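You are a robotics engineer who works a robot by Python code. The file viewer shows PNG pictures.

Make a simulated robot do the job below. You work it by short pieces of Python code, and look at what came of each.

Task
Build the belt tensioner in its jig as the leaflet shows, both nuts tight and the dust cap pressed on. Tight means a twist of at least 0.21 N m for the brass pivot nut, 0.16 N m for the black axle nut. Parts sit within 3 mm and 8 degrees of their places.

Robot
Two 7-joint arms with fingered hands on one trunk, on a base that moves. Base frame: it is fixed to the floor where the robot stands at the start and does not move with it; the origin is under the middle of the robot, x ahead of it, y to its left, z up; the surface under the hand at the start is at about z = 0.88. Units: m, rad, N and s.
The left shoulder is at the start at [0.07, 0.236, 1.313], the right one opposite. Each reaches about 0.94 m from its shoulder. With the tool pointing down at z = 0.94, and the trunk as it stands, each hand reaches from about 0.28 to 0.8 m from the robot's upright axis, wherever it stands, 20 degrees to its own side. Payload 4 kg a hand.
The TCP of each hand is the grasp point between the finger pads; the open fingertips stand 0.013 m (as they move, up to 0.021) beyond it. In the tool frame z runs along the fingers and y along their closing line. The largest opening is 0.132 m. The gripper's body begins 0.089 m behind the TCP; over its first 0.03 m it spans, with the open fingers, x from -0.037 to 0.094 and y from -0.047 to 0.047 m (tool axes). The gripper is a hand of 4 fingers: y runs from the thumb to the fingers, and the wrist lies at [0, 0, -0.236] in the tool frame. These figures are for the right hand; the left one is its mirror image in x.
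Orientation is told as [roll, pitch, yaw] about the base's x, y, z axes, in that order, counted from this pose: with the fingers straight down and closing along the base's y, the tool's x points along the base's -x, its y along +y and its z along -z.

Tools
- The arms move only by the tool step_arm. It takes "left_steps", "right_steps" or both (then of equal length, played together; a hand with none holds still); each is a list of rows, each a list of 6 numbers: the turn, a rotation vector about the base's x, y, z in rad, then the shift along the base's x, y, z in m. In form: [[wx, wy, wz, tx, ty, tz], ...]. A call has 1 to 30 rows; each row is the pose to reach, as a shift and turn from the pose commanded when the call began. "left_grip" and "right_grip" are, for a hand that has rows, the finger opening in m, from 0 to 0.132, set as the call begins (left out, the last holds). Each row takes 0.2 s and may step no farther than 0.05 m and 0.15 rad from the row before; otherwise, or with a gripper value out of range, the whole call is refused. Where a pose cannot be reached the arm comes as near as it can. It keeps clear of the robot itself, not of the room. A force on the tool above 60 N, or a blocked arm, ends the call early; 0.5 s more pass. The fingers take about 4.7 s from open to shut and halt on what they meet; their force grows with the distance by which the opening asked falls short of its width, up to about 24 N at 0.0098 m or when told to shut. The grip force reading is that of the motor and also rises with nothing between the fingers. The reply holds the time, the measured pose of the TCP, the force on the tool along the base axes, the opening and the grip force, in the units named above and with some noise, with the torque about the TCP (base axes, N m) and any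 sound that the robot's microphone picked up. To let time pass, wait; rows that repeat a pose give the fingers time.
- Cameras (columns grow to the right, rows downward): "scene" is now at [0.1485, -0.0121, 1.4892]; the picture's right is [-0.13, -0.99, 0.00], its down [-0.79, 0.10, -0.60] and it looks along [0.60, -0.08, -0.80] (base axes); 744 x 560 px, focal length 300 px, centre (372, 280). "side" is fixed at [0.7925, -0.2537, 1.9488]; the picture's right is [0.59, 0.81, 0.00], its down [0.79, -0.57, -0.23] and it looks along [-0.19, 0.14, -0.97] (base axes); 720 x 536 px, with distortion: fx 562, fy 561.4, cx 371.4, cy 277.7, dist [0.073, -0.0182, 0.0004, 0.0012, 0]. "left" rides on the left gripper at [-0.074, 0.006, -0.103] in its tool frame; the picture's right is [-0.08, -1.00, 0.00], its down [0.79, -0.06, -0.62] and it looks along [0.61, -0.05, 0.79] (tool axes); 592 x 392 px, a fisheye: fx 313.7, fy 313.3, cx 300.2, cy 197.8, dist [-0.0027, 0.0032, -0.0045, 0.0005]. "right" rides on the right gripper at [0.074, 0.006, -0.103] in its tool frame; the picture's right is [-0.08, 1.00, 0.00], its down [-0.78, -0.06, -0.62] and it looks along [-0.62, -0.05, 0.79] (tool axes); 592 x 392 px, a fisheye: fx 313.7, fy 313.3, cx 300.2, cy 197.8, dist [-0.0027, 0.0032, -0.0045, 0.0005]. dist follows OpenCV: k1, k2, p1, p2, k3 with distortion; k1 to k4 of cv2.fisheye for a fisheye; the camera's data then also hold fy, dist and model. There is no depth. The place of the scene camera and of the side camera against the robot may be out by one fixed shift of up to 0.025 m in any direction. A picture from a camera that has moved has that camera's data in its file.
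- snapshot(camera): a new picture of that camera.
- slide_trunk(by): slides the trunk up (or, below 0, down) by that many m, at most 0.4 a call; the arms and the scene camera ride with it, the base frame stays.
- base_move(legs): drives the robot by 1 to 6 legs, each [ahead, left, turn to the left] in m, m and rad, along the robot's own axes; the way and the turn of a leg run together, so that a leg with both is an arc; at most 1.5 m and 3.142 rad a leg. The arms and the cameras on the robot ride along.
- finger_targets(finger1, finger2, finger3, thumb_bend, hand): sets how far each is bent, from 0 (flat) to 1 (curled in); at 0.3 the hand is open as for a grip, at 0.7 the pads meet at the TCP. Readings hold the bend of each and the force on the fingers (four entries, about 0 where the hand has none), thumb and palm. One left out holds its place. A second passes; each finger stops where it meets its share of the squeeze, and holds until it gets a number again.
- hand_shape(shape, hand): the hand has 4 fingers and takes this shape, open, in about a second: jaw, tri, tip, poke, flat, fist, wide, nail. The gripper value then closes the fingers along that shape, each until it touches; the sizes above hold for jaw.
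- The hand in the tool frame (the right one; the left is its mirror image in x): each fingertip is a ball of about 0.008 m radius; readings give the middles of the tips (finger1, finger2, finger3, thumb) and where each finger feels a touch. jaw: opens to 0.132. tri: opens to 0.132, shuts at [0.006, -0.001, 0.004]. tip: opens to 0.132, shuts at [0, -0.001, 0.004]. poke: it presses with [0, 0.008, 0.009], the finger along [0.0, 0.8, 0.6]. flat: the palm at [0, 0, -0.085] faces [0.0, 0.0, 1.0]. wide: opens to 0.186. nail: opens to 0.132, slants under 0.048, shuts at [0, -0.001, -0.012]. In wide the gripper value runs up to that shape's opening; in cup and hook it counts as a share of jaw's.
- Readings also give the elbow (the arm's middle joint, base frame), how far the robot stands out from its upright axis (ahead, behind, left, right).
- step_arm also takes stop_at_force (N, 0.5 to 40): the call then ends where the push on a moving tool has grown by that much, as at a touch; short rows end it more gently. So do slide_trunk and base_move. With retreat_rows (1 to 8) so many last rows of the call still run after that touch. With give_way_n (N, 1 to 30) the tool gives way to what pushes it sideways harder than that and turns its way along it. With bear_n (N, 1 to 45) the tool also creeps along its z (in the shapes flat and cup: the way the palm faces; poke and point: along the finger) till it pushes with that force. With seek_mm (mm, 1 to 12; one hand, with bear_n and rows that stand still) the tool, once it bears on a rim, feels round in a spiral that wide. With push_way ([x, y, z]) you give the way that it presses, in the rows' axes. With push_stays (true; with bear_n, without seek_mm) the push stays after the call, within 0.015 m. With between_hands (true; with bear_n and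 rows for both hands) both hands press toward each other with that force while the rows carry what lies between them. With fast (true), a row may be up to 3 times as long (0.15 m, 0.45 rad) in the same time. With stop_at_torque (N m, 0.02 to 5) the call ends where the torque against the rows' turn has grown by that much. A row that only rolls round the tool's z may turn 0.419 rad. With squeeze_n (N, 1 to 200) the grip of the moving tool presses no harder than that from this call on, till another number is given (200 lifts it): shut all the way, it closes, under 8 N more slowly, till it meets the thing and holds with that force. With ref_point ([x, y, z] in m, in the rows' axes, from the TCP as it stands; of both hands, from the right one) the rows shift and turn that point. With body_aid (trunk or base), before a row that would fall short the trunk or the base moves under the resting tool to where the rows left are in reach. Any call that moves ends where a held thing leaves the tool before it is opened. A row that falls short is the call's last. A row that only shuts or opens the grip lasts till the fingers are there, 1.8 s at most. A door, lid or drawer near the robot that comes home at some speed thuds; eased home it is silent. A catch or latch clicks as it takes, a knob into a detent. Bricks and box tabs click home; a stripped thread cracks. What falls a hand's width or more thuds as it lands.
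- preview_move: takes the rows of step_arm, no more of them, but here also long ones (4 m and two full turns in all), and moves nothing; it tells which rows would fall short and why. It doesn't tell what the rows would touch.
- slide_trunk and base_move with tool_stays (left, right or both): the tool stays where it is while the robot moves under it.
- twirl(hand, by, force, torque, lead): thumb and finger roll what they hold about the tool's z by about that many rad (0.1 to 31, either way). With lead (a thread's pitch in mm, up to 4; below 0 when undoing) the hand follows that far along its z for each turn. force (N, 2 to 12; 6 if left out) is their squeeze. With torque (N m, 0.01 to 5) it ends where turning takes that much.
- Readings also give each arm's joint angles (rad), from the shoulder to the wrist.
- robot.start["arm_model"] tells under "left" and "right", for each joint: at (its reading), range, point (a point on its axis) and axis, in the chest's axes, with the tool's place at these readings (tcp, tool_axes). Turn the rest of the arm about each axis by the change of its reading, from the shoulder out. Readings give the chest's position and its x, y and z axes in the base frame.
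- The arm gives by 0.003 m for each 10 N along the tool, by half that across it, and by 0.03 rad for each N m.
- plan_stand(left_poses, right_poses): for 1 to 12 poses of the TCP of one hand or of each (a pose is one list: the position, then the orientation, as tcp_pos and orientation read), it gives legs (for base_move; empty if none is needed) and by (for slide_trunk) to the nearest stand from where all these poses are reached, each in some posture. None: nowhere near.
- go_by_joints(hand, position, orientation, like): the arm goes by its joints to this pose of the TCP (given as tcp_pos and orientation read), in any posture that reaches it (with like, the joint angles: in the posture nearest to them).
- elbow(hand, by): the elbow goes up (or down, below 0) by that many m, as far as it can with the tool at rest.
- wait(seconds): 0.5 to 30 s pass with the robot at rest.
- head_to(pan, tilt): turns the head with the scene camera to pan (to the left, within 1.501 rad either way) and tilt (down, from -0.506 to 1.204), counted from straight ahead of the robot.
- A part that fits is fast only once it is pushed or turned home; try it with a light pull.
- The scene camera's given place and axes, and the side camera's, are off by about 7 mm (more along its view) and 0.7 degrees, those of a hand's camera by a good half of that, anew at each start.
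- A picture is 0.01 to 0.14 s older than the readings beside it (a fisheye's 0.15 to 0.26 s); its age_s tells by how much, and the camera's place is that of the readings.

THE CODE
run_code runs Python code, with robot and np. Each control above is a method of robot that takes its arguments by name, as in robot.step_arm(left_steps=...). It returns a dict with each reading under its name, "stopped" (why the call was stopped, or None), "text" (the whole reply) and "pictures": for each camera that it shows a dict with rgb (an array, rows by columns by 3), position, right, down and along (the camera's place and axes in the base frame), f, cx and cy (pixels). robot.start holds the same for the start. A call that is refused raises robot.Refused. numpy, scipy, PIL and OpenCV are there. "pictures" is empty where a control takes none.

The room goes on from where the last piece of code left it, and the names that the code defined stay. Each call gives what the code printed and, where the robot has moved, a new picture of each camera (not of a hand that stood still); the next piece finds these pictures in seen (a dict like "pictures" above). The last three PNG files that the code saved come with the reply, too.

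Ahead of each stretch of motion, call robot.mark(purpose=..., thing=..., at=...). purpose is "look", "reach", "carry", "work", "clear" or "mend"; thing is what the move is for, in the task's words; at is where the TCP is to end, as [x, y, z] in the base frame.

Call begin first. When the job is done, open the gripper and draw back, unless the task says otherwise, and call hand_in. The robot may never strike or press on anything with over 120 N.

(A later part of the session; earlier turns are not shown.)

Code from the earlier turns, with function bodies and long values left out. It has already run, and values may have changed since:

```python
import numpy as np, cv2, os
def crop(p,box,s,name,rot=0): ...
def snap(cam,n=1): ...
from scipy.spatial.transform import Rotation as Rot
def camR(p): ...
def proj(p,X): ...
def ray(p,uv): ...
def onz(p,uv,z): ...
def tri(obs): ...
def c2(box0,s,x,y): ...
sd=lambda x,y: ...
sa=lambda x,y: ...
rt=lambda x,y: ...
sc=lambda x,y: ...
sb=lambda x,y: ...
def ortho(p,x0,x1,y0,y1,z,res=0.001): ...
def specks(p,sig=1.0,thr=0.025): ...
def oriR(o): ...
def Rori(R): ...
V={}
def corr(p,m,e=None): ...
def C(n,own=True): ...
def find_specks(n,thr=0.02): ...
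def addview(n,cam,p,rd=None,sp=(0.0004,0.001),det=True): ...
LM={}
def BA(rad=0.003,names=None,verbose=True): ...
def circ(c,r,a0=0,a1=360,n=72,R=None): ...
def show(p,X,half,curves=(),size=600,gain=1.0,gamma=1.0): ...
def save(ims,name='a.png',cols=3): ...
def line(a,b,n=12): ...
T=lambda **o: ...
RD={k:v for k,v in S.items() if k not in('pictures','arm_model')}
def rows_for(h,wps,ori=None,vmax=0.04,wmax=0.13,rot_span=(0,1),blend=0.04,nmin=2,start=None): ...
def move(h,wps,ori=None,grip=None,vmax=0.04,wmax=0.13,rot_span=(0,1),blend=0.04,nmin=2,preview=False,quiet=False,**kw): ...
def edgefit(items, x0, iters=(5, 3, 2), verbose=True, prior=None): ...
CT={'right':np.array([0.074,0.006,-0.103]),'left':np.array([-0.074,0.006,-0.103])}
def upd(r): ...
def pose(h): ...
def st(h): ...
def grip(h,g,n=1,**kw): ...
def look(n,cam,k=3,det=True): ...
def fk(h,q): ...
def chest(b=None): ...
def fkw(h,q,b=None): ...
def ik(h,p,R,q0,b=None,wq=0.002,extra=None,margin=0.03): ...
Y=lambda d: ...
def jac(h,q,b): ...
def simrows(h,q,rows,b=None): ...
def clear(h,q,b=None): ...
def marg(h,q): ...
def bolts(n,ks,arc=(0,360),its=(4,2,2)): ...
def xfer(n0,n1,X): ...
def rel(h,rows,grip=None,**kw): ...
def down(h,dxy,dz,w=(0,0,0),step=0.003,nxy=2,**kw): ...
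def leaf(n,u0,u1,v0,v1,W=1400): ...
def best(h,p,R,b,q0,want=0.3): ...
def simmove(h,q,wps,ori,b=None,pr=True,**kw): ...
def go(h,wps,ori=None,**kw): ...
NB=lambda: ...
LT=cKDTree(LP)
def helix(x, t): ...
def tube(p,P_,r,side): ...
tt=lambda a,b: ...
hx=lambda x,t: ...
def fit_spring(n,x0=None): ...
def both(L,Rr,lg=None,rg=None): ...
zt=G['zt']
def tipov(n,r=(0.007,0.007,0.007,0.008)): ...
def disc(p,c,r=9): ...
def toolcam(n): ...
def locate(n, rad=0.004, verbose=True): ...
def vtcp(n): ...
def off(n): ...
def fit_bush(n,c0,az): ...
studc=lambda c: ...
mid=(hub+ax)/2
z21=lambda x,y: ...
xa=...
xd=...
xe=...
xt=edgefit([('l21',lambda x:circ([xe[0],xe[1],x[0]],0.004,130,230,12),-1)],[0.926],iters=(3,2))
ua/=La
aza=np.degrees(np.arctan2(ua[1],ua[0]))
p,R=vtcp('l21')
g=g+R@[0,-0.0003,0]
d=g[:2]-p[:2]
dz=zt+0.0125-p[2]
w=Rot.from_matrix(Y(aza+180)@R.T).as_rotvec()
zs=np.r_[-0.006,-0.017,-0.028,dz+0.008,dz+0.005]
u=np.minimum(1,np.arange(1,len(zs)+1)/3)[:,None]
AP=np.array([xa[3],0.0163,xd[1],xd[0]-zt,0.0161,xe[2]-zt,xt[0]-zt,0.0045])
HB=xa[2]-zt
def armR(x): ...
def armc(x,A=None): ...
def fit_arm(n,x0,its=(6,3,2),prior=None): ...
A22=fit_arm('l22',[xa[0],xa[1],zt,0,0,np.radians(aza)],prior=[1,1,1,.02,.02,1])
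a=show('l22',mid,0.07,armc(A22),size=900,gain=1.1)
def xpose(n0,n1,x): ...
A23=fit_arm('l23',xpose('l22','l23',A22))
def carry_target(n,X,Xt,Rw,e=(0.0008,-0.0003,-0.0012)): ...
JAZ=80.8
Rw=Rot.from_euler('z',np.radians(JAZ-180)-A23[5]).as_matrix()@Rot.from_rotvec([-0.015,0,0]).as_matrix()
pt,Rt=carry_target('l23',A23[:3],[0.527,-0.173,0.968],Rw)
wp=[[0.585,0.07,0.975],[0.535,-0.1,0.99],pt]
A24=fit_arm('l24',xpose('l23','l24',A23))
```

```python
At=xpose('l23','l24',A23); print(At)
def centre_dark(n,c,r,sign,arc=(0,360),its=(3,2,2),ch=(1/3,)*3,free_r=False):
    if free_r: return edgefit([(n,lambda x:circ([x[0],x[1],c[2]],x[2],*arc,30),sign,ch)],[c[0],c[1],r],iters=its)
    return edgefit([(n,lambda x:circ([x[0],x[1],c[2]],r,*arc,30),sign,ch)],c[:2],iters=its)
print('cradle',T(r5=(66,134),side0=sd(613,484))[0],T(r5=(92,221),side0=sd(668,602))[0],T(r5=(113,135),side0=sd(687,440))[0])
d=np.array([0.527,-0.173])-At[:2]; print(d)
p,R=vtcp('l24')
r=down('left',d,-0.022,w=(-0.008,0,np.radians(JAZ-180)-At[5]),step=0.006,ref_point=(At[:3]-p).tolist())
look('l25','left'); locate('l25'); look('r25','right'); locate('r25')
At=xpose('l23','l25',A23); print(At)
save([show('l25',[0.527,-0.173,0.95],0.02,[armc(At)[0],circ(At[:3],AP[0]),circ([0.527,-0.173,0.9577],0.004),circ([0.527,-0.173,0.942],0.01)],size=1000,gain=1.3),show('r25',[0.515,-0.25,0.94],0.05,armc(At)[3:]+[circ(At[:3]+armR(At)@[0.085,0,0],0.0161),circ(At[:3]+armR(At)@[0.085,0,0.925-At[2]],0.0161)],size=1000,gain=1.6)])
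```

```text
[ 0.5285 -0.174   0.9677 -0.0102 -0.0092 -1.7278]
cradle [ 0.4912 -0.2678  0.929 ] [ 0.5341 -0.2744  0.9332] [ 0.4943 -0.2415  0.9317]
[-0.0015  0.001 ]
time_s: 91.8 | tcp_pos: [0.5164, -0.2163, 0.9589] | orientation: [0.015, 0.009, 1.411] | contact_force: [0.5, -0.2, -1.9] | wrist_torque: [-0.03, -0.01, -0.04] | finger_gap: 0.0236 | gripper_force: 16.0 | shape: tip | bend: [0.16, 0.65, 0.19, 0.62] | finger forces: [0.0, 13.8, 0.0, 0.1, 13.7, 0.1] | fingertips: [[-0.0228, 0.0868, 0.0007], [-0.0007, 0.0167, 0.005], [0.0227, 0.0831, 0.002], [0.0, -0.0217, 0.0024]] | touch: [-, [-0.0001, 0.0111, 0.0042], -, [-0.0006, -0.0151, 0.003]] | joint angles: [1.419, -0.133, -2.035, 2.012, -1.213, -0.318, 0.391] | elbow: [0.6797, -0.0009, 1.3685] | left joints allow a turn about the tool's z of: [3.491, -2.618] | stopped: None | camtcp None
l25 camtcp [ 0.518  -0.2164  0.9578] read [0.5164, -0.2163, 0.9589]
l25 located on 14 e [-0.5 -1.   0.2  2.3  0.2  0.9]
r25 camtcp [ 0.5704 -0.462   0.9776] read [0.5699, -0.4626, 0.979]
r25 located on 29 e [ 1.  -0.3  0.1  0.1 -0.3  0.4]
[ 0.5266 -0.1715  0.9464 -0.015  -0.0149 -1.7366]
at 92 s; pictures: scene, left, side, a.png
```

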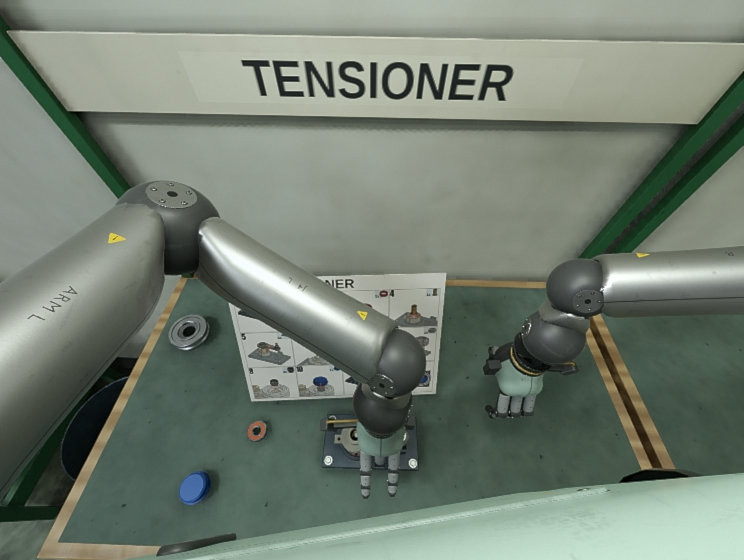

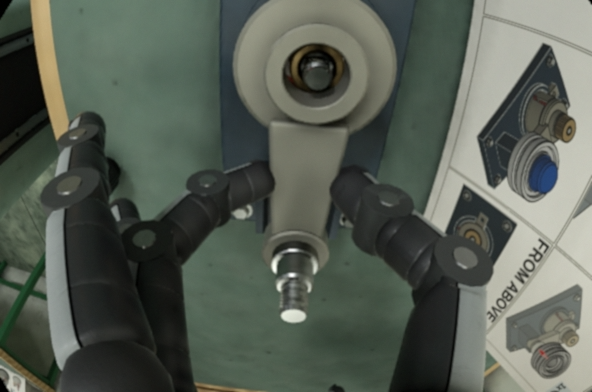

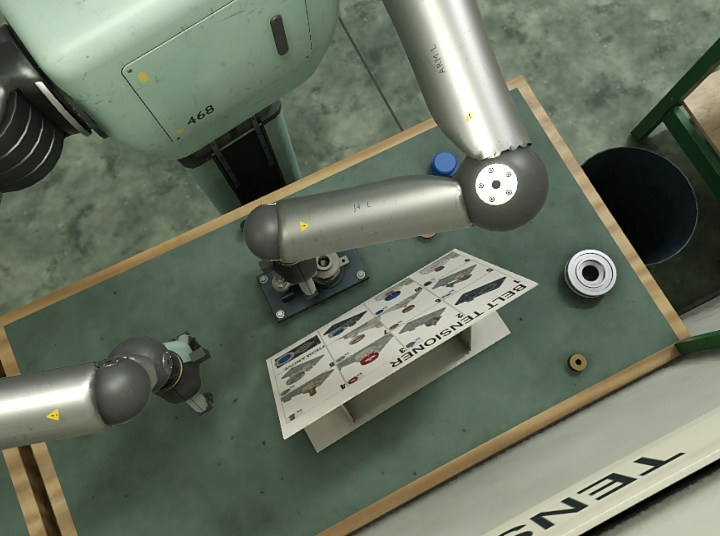

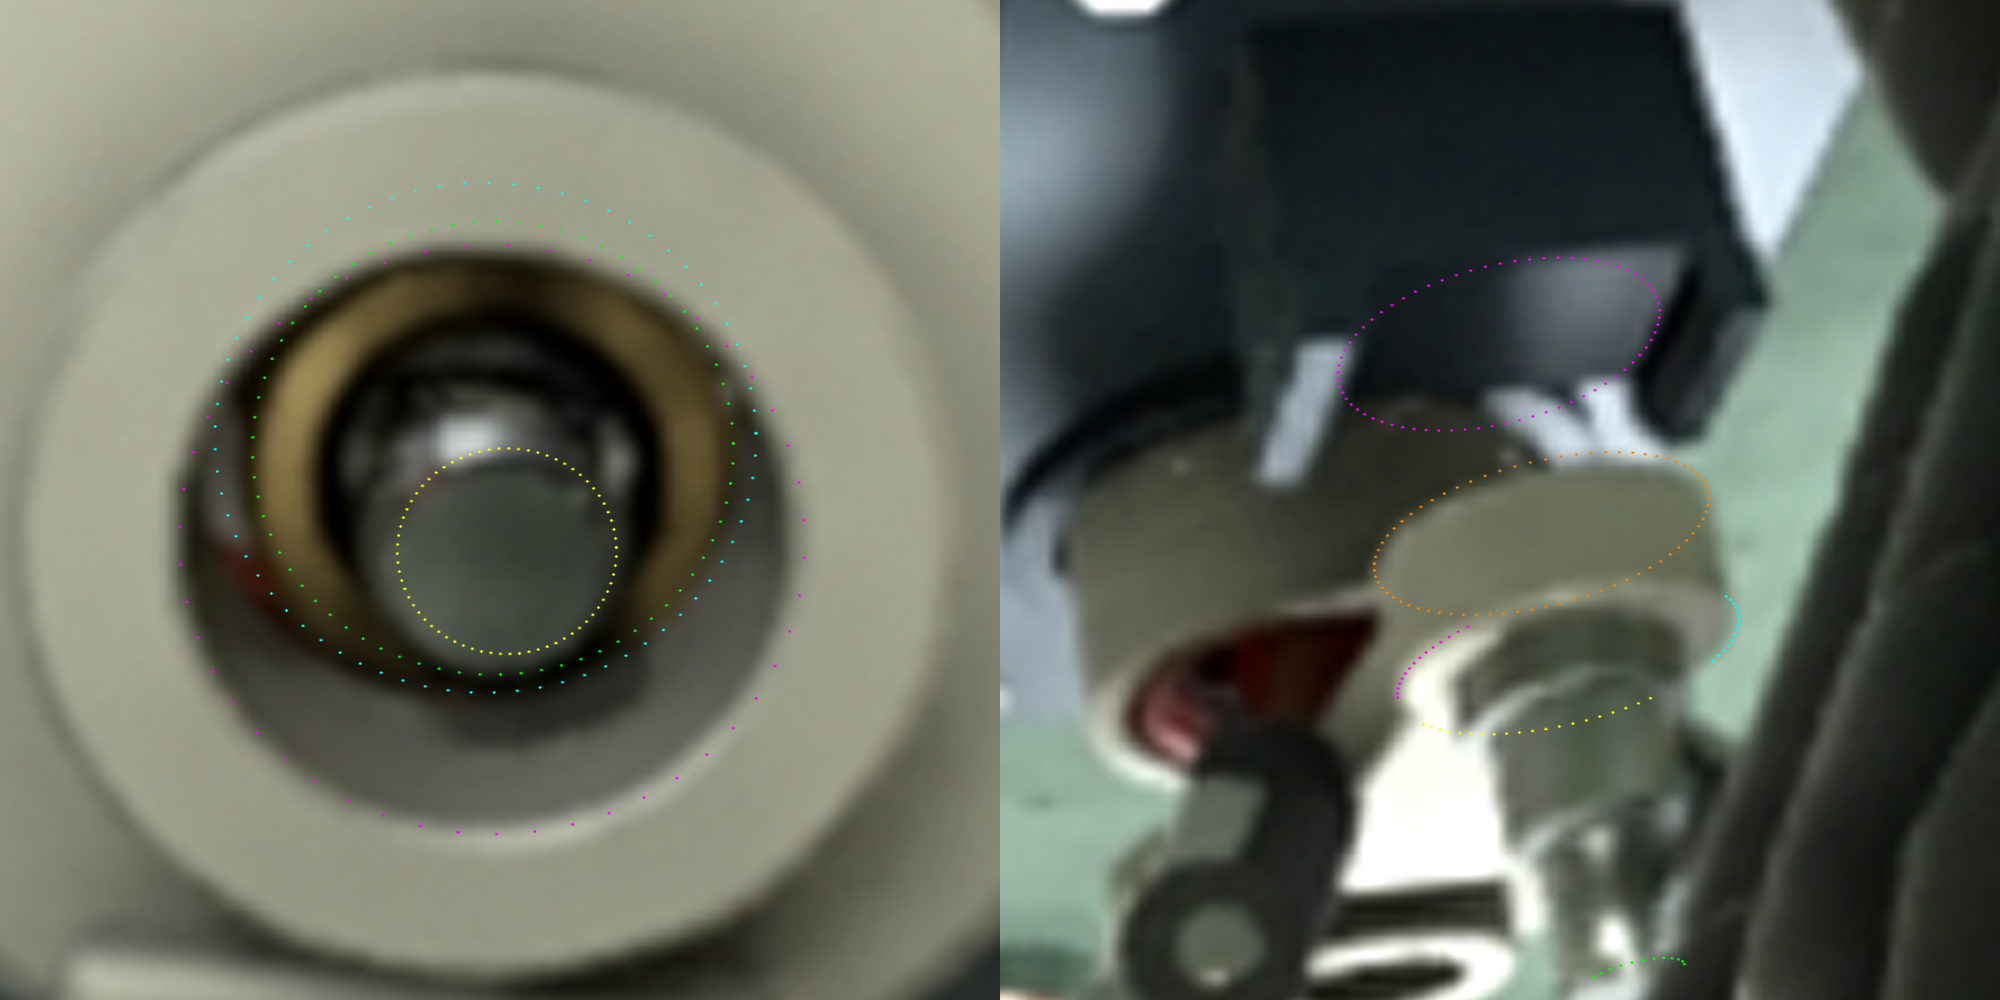

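```python
_=show('l25',[0.527,-0.173,0.95],0.02,size=1000); o,s=show.last
bu=onz(C('l25'),o+np.array([491,474])/s,0.942); bo=onz(C('l25'),o+np.array([480,440])/s,At[2]); print(bu,bo,bu-bo)
d=(bu-bo)[:2]; p,R=vtcp('l25')
zs=np.r_[-0.0005,-0.001,-0.0025,np.arange(-0.0045,-0.0265,-0.0022)]; u=np.minimum(1,np.arange(1,len(zs)+1)/2)[:,None]
r=rel('left',np.c_[u*[0.008,0.008,0],u*d,zs],stop_at_force=4,ref_point=(At[:3]-p).tolist())
look('l26','left'); locate('l26'); look('r26','right'); locate('r26')
At=xpose('l23','l26',A23); print(At)
save([show('l26',[0.527,-0.173,0.94],0.035,[armc(At)[0]],size=900,gain=1.3),show('r26',[0.515,-0.25,0.94],0.05,size=900,gain=1.6)])
```

```text
[ 0.5268 -0.1739  0.942 ] [ 0.5264 -0.1714  0.9464] [ 0.0004 -0.0026 -0.0044]
time_s: 95.0 | tcp_pos: [0.5164, -0.2188, 0.9375] | orientation: [0.026, 0.0, 1.413] | contact_force: [0.5, -0.6, -0.8] | wrist_torque: [-0.01, -0.04, 0.03] | finger_gap: 0.0237 | gripper_force: 16.3 | shape: tip | bend: [0.16, 0.65, 0.19, 0.62] | finger forces: [0.0, 15.0, 0.0, 0.0, 14.9, 0.0] | fingertips: [[-0.0228, 0.0868, 0.0007], [-0.0007, 0.0167, 0.005], [0.0227, 0.0831, 0.002], [0.0, -0.0217, 0.0024]] | touch: [-, [0.0, 0.0118, 0.0036], -, [0.0007, -0.0147, 0.0029]] | joint angles: [1.381, -0.143, -2.068, 1.95, -1.189, -0.326, 0.344] | elbow: [0.6737, -0.0013, 1.3546] | left joints allow a turn about the tool's z of: [3.491, -2.618] | stopped in row 13 (left hand): the force on the tool changed by as much as was asked; the commanded pose now lies on the row's line, as far along as the tool got | stopped: stopped in row 13 (left hand): the force on the tool changed by as much as was asked; the commanded pose now lies on the row's line, as far along as the tool got | camtcp None
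l26 camtcp [ 0.5173 -0.2199  0.9384] read [0.5164, -0.2188, 0.9375]
l26 located on 13 e [ 1.7  0.9 -1.8  1.6 -0.9  0.1]
r26 camtcp [ 0.5704 -0.4621  0.9776] read [0.5699, -0.4626, 0.9789]
r26 located on 28 e [ 1.3 -0.3 -0.   0.4  0.8  0.6]
[ 0.5279 -0.1732  0.9255 -0.0063 -0.0062 -1.7372]
at 95 s; pictures: scene, left, side, a.png
```

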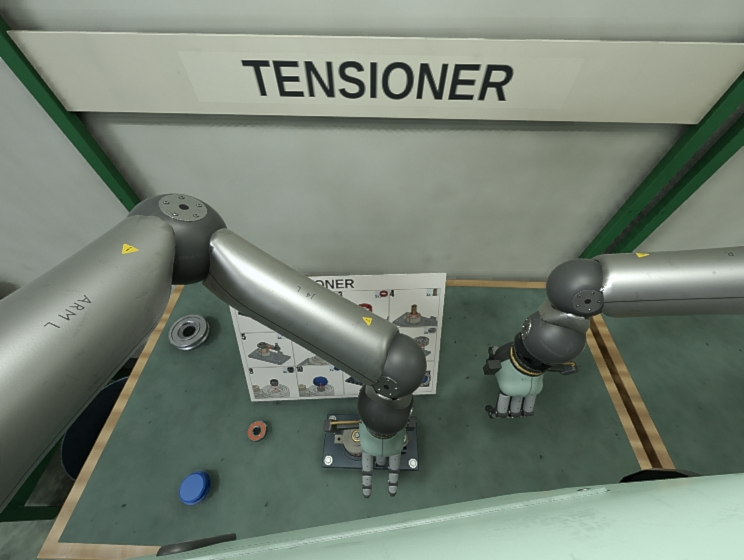

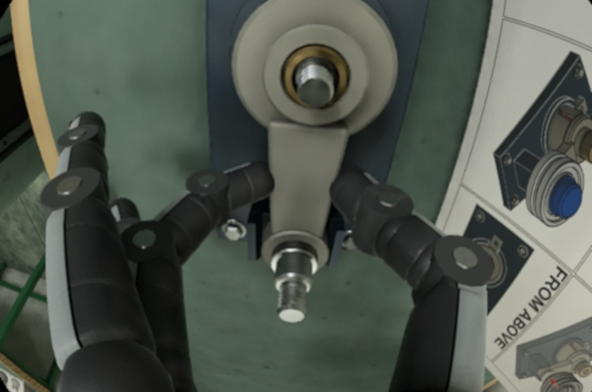

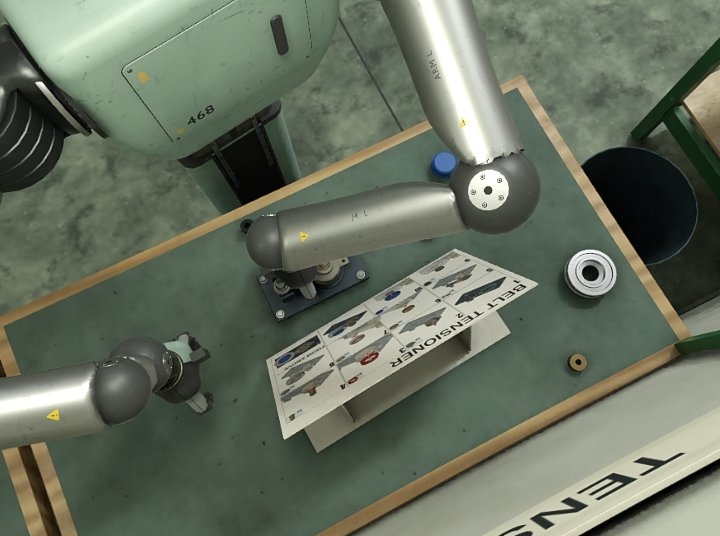

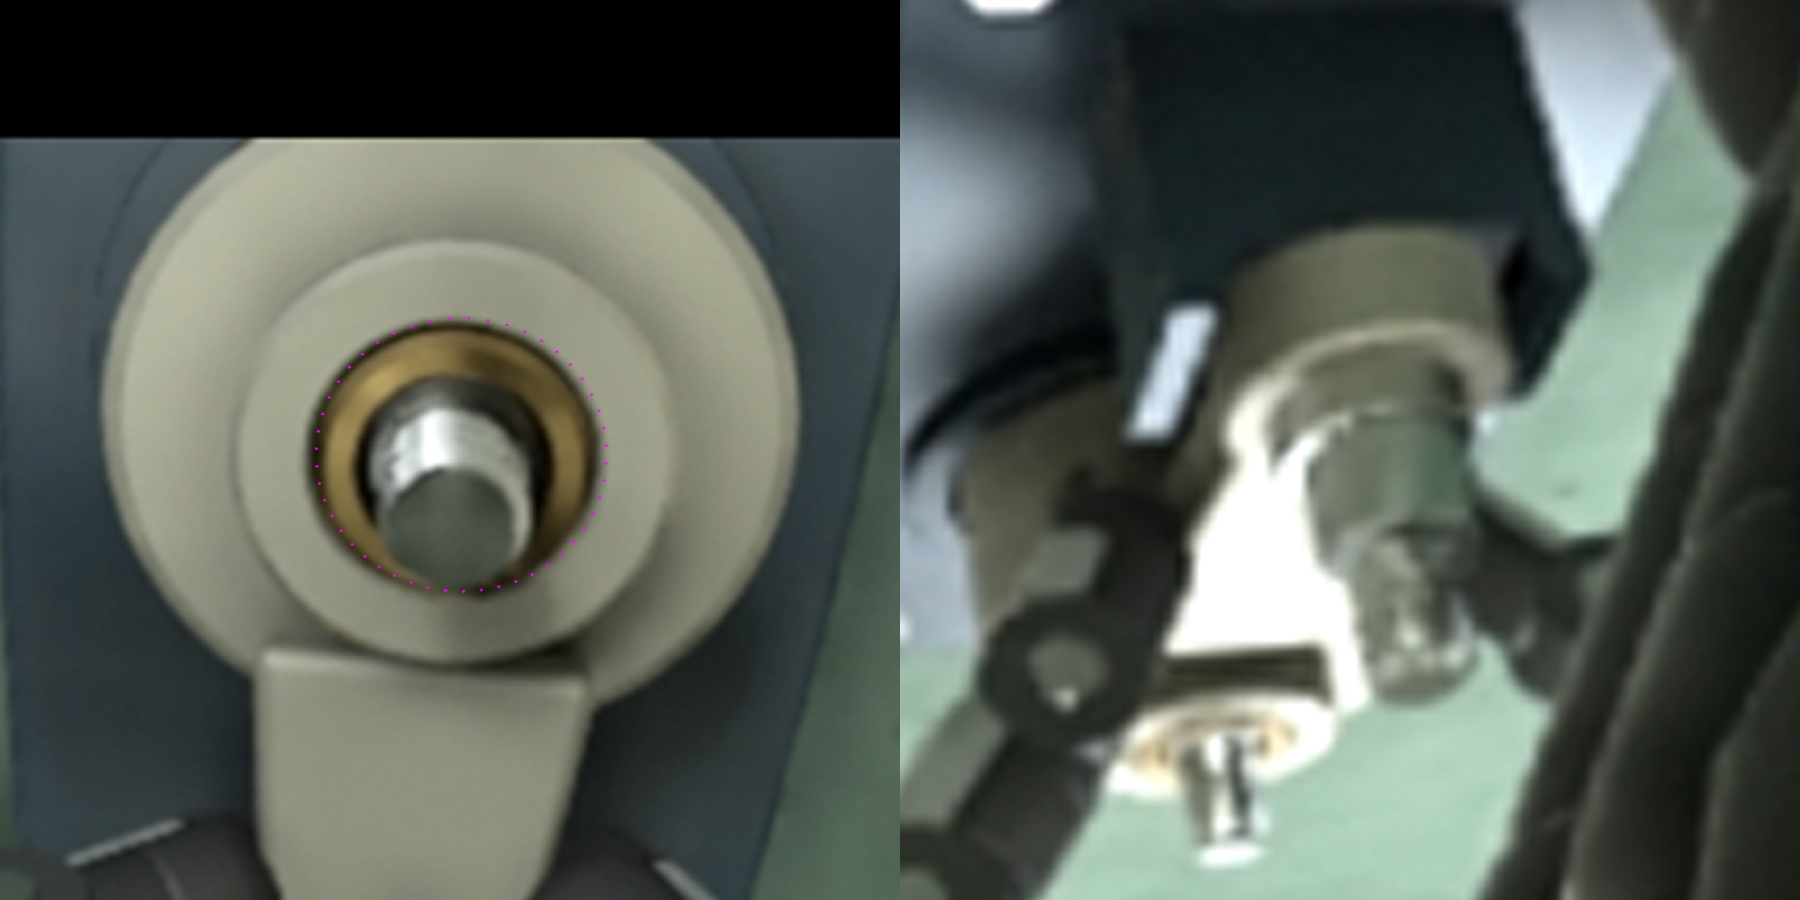

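```python
def clear(h,q,b=None):
    p,R,pts=fkw(h,q,b); out=[]; sg=1 if h=='left' else -1; ty=0.1 if RD[h+'_shape']!='jaw' else 0.06
    for a,c,r in [(pts[3],pts[4],0.042),(pts[4],pts[5],0.045),(pts[5],p-0.1*R[:,2],0.047),(p+R@CT[h],p+R@CT[h]*1.05,0.025),(p+R@[0,ty,-0.025],p+R@[0,-0.055,-0.04],0.02),(p+R@[sg*0.06,0,-0.12],p+R@[sg*0.06,0,-0.15],0.02)]:
        out.append(LT.query(np.linspace(a,c,12))[0].min()-r)
    return np.array(out)
robot.mark(purpose='clear',thing='lever arm',at=[0.52,-0.21,1.0])
r=grip('left',0.052)
look('l27','left'); locate('l27'); A27=fit_arm('l27',At,its=(3,2))
nc=LM['brass']; print(nc)
wp=[[0.517,-0.219,1.01],[0.575,0.05,0.99],[0.68,0.185,0.975],[0.88,0.175,0.96],[nc[0]-0.001,nc[1],0.935]]
q2=simmove('left',np.array(RD['left_joint angles']),wp,90,None,blend=0.06,vmax=0.047)
q3=simmove('left',q2,[[nc[0],nc[1],0.894]],90)
print(pose('left')[0]+rows_for('left',wp,90,blend=0.06,vmax=0.047)[:6,3:])
```

```text
time_s: 96.7 | tcp_pos: [0.5165, -0.2189, 0.9377] | orientation: [0.026, 0.0, 1.413] | contact_force: [0.7, 0.0, 0.1] | mean force: [0.17, 0.03, 0.09] | wrist_torque: [0.03, 0.0, 0.05] | finger_gap: 0.0522 | gripper_force: 0.0 | shape: tip | bend: [0.02, 0.55, 0.03, 0.54] | finger forces: [0.0, 0.1, 0.0, 0.0, 0.1, 0.0] | fingertips: [[-0.0237, 0.1022, -0.0114], [-0.001, 0.0333, 0.0053], [0.0231, 0.1018, -0.0115], [0.0003, -0.0361, 0.0032]] | joint angles: [1.381, -0.143, -2.066, 1.95, -1.189, -0.325, 0.344] | elbow: [0.6737, -0.0013, 1.3546] | left joints allow a turn about the tool's z of: [3.491, -2.618] | stopped: None | camtcp None
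l27 camtcp [ 0.5174 -0.22    0.9385] read [0.5165, -0.2189, 0.9377]
l27 located on 14 e [ 1.6  0.9 -1.6  1.8 -0.9  0.5]
fit [0.52793, -0.17278, 0.92716, 0.0168, -0.04261, -1.73568] n 155 med 0.25
[0.942  0.1021 0.8941]
 rows 20 err 0.0 marg 0.13 clr [0.115 0.102 0.08  0.14  0.041 0.054] q [ 1.44  0.26 -2.22  0.71 -0.99  0.41 -0.96] elbow [0.68 0.14 1.37]
 rows 2 err 0.0 marg 0.27 clr [0.074 0.1   0.116 0.206 0.131 0.153] q [ 1.33  0.17 -2.3   0.49 -0.92  0.51 -0.98] elbow [0.67 0.1  1.33]
[[ 0.5169 -0.2194  0.9458]
 [ 0.517  -0.2193  0.9688]
 [ 0.5204 -0.2031  1.0005]
 [ 0.53   -0.1588  1.0055]
 [ 0.5397 -0.1139  1.0022]
 [ 0.5493 -0.069   0.9988]]
at 97 s; pictures: scene, left, side
```

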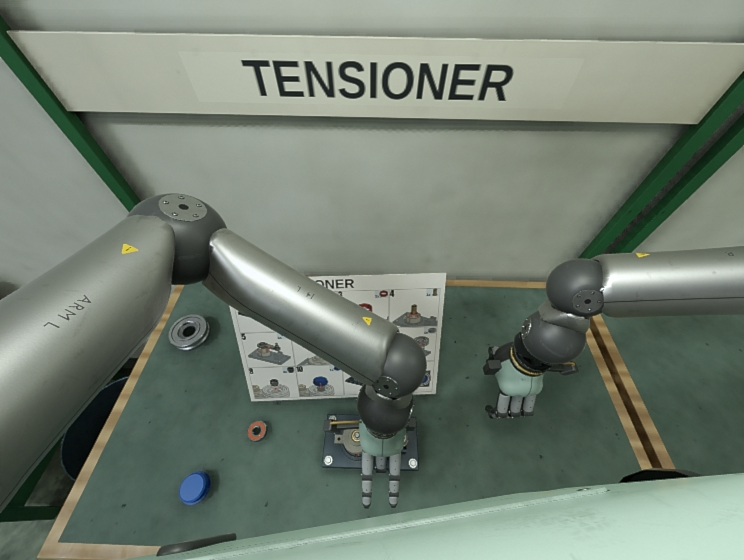

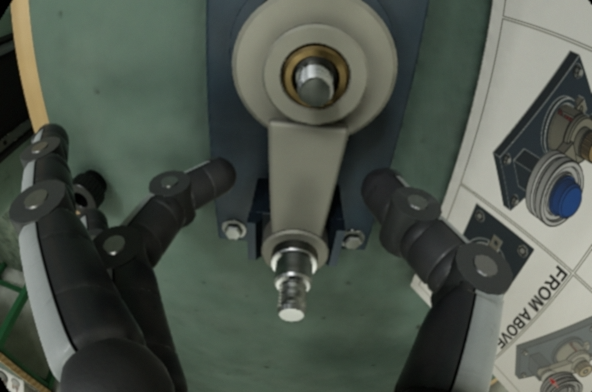

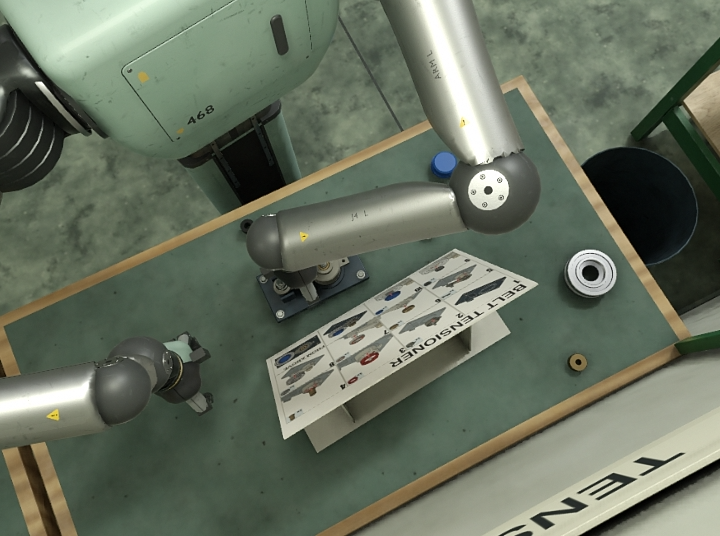

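```python
robot.mark(purpose='reach',thing='brass pivot nut',at=[nc[0],nc[1],0.895])
r=go('left',wp,90,blend=0.06,vmax=0.047,rot_span=(0.1,0.7))
look('l28','left'); locate('l28'); look('r28','right'); locate('r28'); look('side28','side'); look('scene28','scene'); locate('scene28')
print(clear('left',RD['left_joint angles']))
save([show('l28',nc,0.035,[circ(nc,0.0175),circ(nc,0.005,n=20),circ([*nc[:2],zt],0.0175)],size=1000,gain=1.6)]); print(show.last)
save([show(n,[0.52,-0.21,0.93],0.1,size=650,gain=1.2) for n in('side28','scene28','r28')],'b.png')
```

```text
time_s: 101.6 | tcp_pos: [0.9422, 0.1013, 0.9346] | orientation: [-0.002, -0.004, 1.565] | contact_force: [0.7, -0.7, 0.5] | wrist_torque: [-0.03, 0.01, 0.0] | finger_gap: 0.0522 | gripper_force: 0.1 | shape: tip | bend: [0.02, 0.55, 0.0, 0.54] | finger forces: [0.1, 0.0, 0.0, 0.0, 0.1, 0.1] | fingertips: [[-0.0237, 0.1022, -0.0114], [0.0004, 0.0334, 0.0051], [0.0239, 0.1028, -0.0126], [0.0003, -0.0361, 0.0032]] | joint angles: [1.44, 0.29, -2.159, 0.74, -1.025, 0.346, -0.986] | elbow: [0.6769, 0.1484, 1.3693] | left joints allow a turn about the tool's z of: [2.269, -4.712] | stopped: None | camtcp None
l28 camtcp [0.9427 0.1006 0.9345] read [0.9422, 0.1013, 0.9346]
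l28 located on 10 e [ 1.6  2.2 -1.2  1.1 -0.5  1.7]
r28 camtcp [ 0.5705 -0.4618  0.9777] read [0.57, -0.4624, 0.9791]
r28 located on 30 e [ 0.8 -0.1 -0.   0.5 -0.5  0.2]
scene28 located on 76 e [ 0.7 -0.6  0.1  0.6  1.  -0.1]
[0.1189 0.1168 0.1136 0.1962 0.1264 0.1409]
(array([226.5956,  73.579 ]), np.float64(7.256841489887163))
at 102 s; pictures: scene, left, side, a.png, b.png
```

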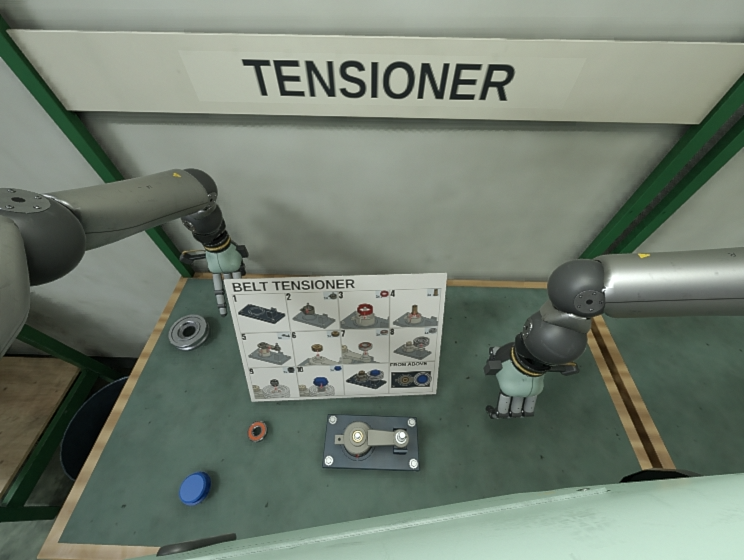

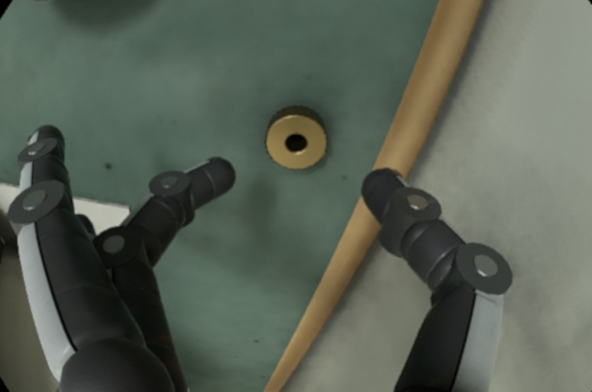

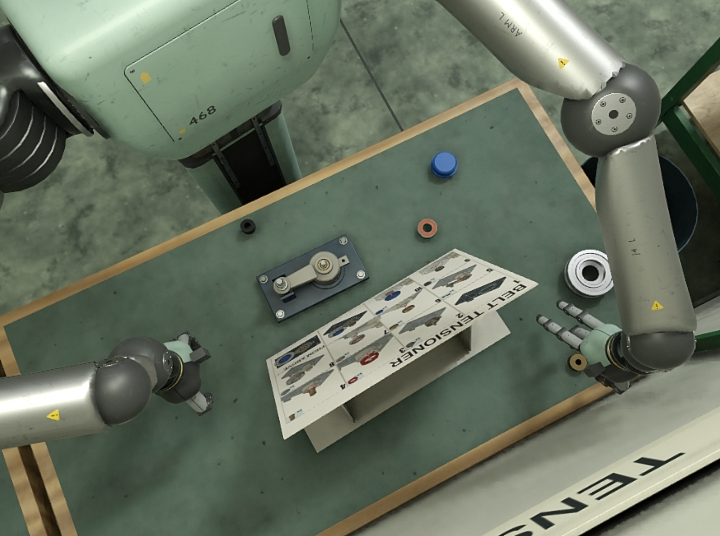

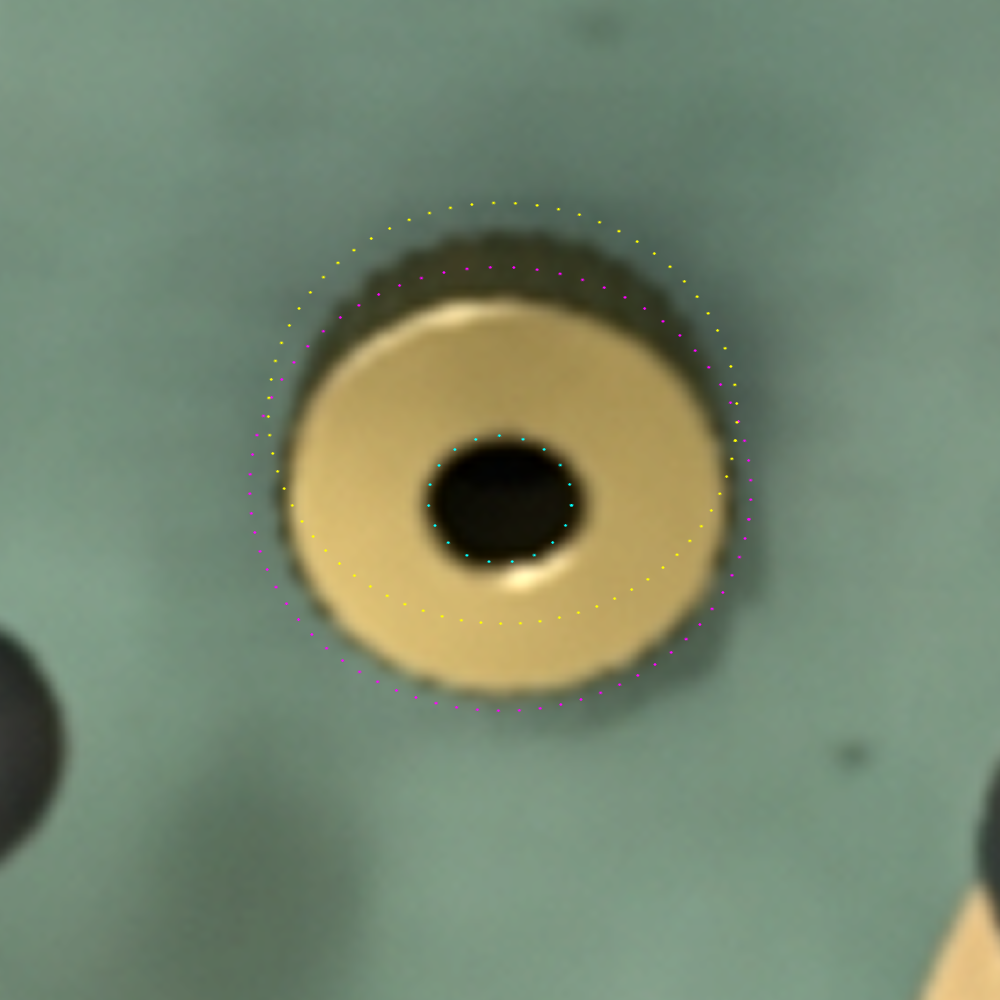

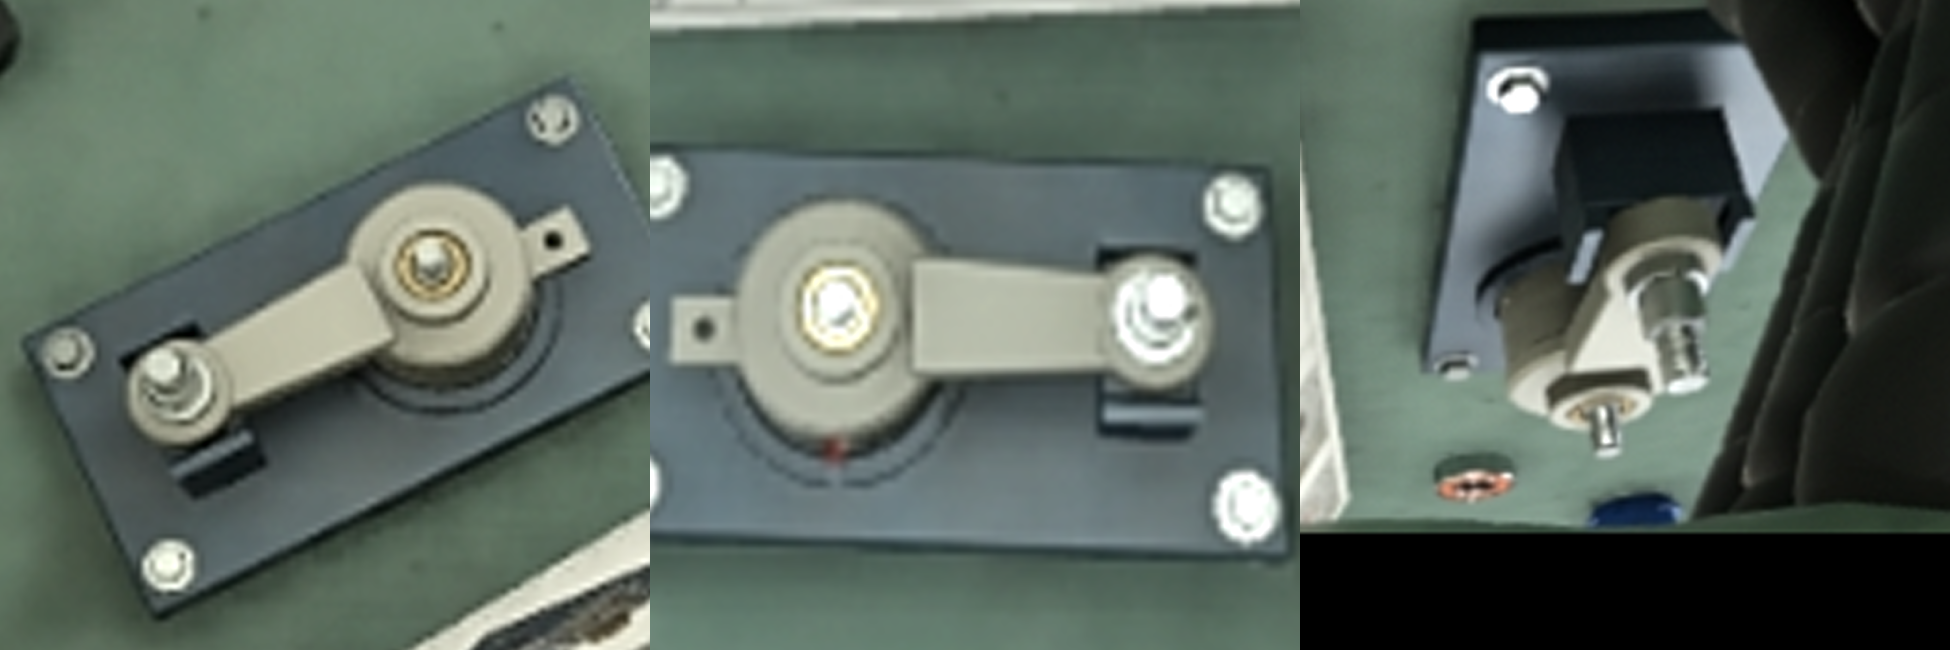

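```python
xn=edgefit([('l28',lambda x:circ(x[:3],x[3],0,360,50),-1,(1,0,-0.5)),('l28',lambda x:circ(x[:3],x[4],0,360,30),1),('l28',lambda x:circ([x[0],x[1],zt+0.001],x[3]+0.0008,40,140,25),1)],[nc[0]+0.0005,nc[1]-0.0003,nc[2],0.0152,0.0055],iters=(3,2,2))
def descend(n,g,ztcp,yaw,oy=-0.0002):
    h=V[n]['cam']; p,R=vtcp(n); g=np.array([g[0],g[1],0])-R@[0,oy,0]
    d=g[:2]-p[:2]; dz=ztcp-p[2]; print('descend',d,dz)
    w=Rot.from_matrix(Y(yaw)@R.T).as_rotvec()
    m=max(5,int(np.ceil(abs(dz)/0.007))); t=np.arange(1,m+1)/m; zs=dz*(1-np.cos(np.pi*t))/2; u=np.minimum(1,t*1.7)[:,None]
    rows=np.c_[u*w,u*d,zs]; pr=robot.preview_move(**{h+'_steps':rows.round(5).tolist()}); assert 'every row' in pr['text'],pr['text']
    return rel(h,rows)
r=descend('l28',xn,0.8946,90)
look('l29','left'); V['l29']['e']=V['l28']['e'].copy(); locate('l29')
def fit_disc(n,c0,ro,ri,tilt=False,its=(4,2,2),ch=(1,0,-0.5),arcs=((0,360),),pz=1,ai=(0,360)):
    Rr=lambda x:Rot.from_rotvec([x[3],x[4],0]).as_matrix()
    it=[(n,lambda x,a=a:circ(x[:3],ro,a[0],a[1],max(8,int((a[1]-a[0])/6)),Rr(x)),-1,ch) for a in arcs]+[(n,lambda x:circ(x[:3],ri,*ai,30,Rr(x)),1,ch)]
    return edgefit(it,[*c0[:3],0,0],iters=its,prior=[1,1,pz]+[0.2 if tilt else 1e-4]*2)
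x29=fit_disc('l29',xn,xn[3],xn[4],pz=0.0005); p,R=vtcp('l29'); print(R.T@(x29[:3]-p),p)
```

```text
fit [0.94244, 0.10165, 0.89383, 0.01535, 0.00538] n 105 med 0.21
descend [-0.0022 -0.0012] -0.03862963010047615
time_s: 103.1 | tcp_pos: [0.9386, 0.0996, 0.8949] | orientation: [0.002, 0.004, 1.573] | contact_force: [-0.1, -0.2, 0.0] | wrist_torque: [0.02, 0.02, -0.01] | finger_gap: 0.0522 | gripper_force: 0.1 | shape: tip | bend: [0.02, 0.55, 0.0, 0.54] | finger forces: [0.0, 0.0, 0.0, 0.0, 0.0, 0.0] | fingertips: [[-0.0237, 0.1022, -0.0114], [0.0004, 0.0334, 0.0051], [0.0239, 0.1028, -0.0126], [0.0003, -0.0361, 0.0032]] | joint angles: [1.347, 0.225, -2.196, 0.592, -0.969, 0.4, -1.002] | elbow: [0.6764, 0.1251, 1.3396] | left joints allow a turn about the tool's z of: [2.269, -4.363] | stopped: None | camtcp None
l29 camtcp [0.9402 0.1    0.8958] read [0.9386, 0.0996, 0.8949]
l29 located on 6 e [ 0.1  1.2  1.3  1.3 -0.2  0.2]
fit [0.94224, 0.10149, 0.89373, -1e-05, -0.0] n 95 med 0.31
[-0.0001 -0.0019  0.0033] [0.9403 0.1014 0.897 ]
at 103 s; pictures: scene, left, side
```

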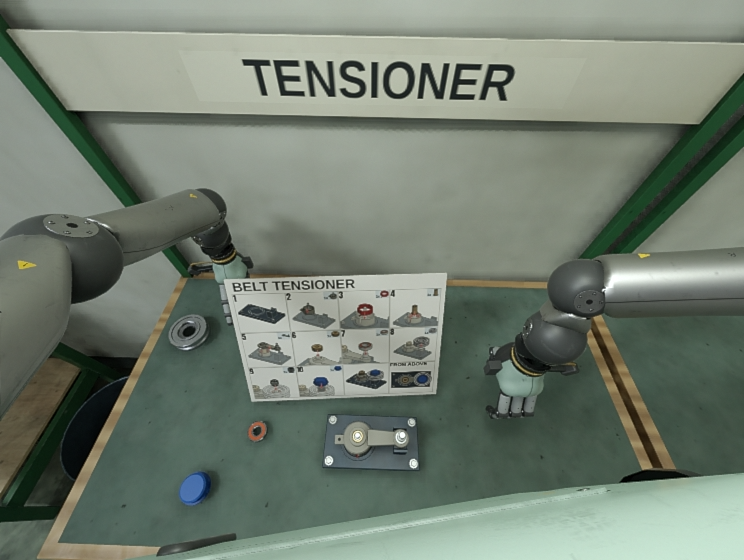

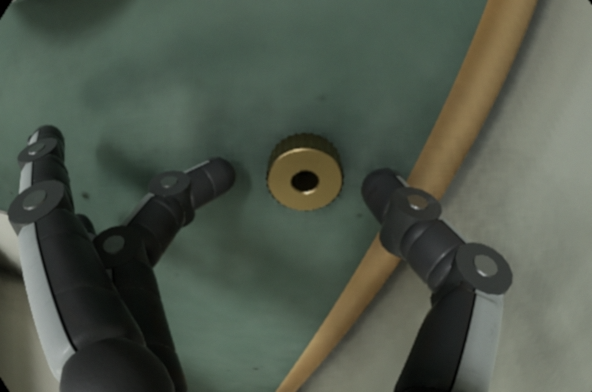

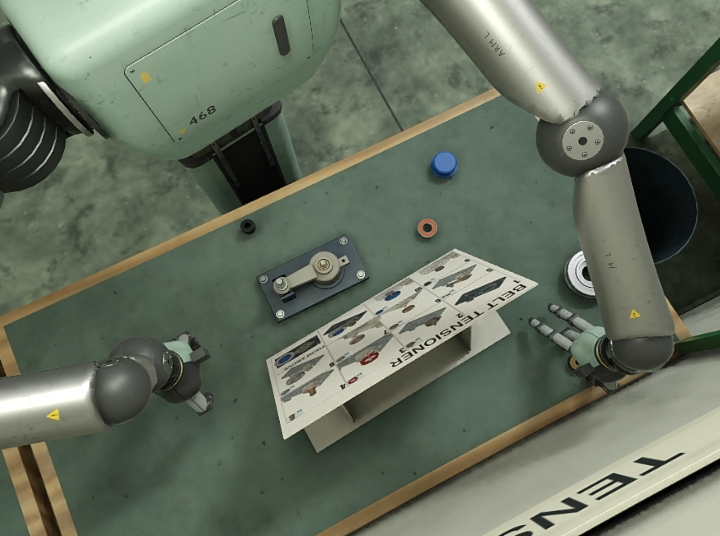

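```python
r=down('left',(0.0012,0),-0.0055,step=0.0014,nxy=1,stop_at_force=3)
r=grip('left',0.0,squeeze_n=12)
look('l30','left'); V['l30']['e']=V['l28']['e'].copy(); locate('l30')
x30=fit_disc('l30',xn,xn[3],xn[4],pz=0.001,tilt=True); p,R=vtcp('l30'); print(R.T@(x30[:3]-p),p)
save([show('l30',nc,0.035,[circ(x30[:3],xn[3]),circ(x30[:3],xn[4],n=20),circ(x30[:3]-[0,0,0.0125],0.016)],size=900,gain=1.6)])
```

```text
time_s: 104.3 | tcp_pos: [0.9403, 0.1, 0.8943] | orientation: [0.002, 0.004, 1.573] | contact_force: [0.5, 0.4, 1.3] | wrist_torque: [-0.03, 0.0, 0.01] | finger_gap: 0.0523 | gripper_force: 0.0 | shape: tip | bend: [0.02, 0.55, 0.0, 0.54] | finger forces: [0.0, 0.8, 0.0, 0.0, 0.0, 0.0] | fingertips: [[-0.0237, 0.1022, -0.0114], [0.0004, 0.0334, 0.0051], [0.0239, 0.1028, -0.0126], [0.0003, -0.0361, 0.0032]] | touch: [-, [-0.0023, 0.0342, 0.0145], -, -] | joint angles: [1.339, 0.208, -2.208, 0.56, -0.965, 0.419, -1.005] | elbow: [0.6747, 0.1217, 1.3375] | left joints allow a turn about the tool's z of: [2.269, -4.189] | stopped in row 3 (left hand): the force on the tool changed by as much as was asked; the commanded pose now lies on the row's line, as far along as the tool got | stopped: stopped in row 3 (left hand): the force on the tool changed by as much as was asked; the commanded pose now lies on the row's line, as far along as the tool got | camtcp None
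time_s: 107.0 | tcp_pos: [0.9403, 0.1008, 0.895] | orientation: [0.001, 0.004, 1.573] | contact_force: [-0.6, -0.9, -0.4] | mean force: [0.09, -0.02, 0.77] | wrist_torque: [0.0, -0.01, 0.01] | finger_gap: 0.0279 | gripper_force: 12.4 | shape: tip | bend: [0.21, 0.63, 0.18, 0.61] | finger forces: [0.0, 10.2, 0.0, 0.0, 10.9, 0.0] | fingertips: [[-0.0229, 0.0833, 0.0009], [0.0, 0.0202, 0.0048], [0.0233, 0.0849, 0.0012], [0.0001, -0.0233, 0.0028]] | touch: [-, [0.0003, 0.0152, 0.0048], -, [-0.0013, -0.0172, 0.0035]] | joint angles: [1.34, 0.213, -2.203, 0.571, -0.963, 0.41, -1.004] | elbow: [0.6722, 0.1221, 1.338] | left joints allow a turn about the tool's z of: [2.269, -4.189] | stopped: None | camtcp None
l30 camtcp [0.9414 0.1012 0.8928] read [0.9403, 0.1008, 0.895]
l30 located on 5 e [ 1.1 -0.7 -0.5  0.1  0.4  1.5]
fit [0.94246, 0.10049, 0.8924, -0.03832, -0.00933] n 92 med 0.21
[ 0.      0.0001 -0.0002] [0.9425 0.1005 0.8922]
at 107 s; pictures: scene, left, side, a.png
```

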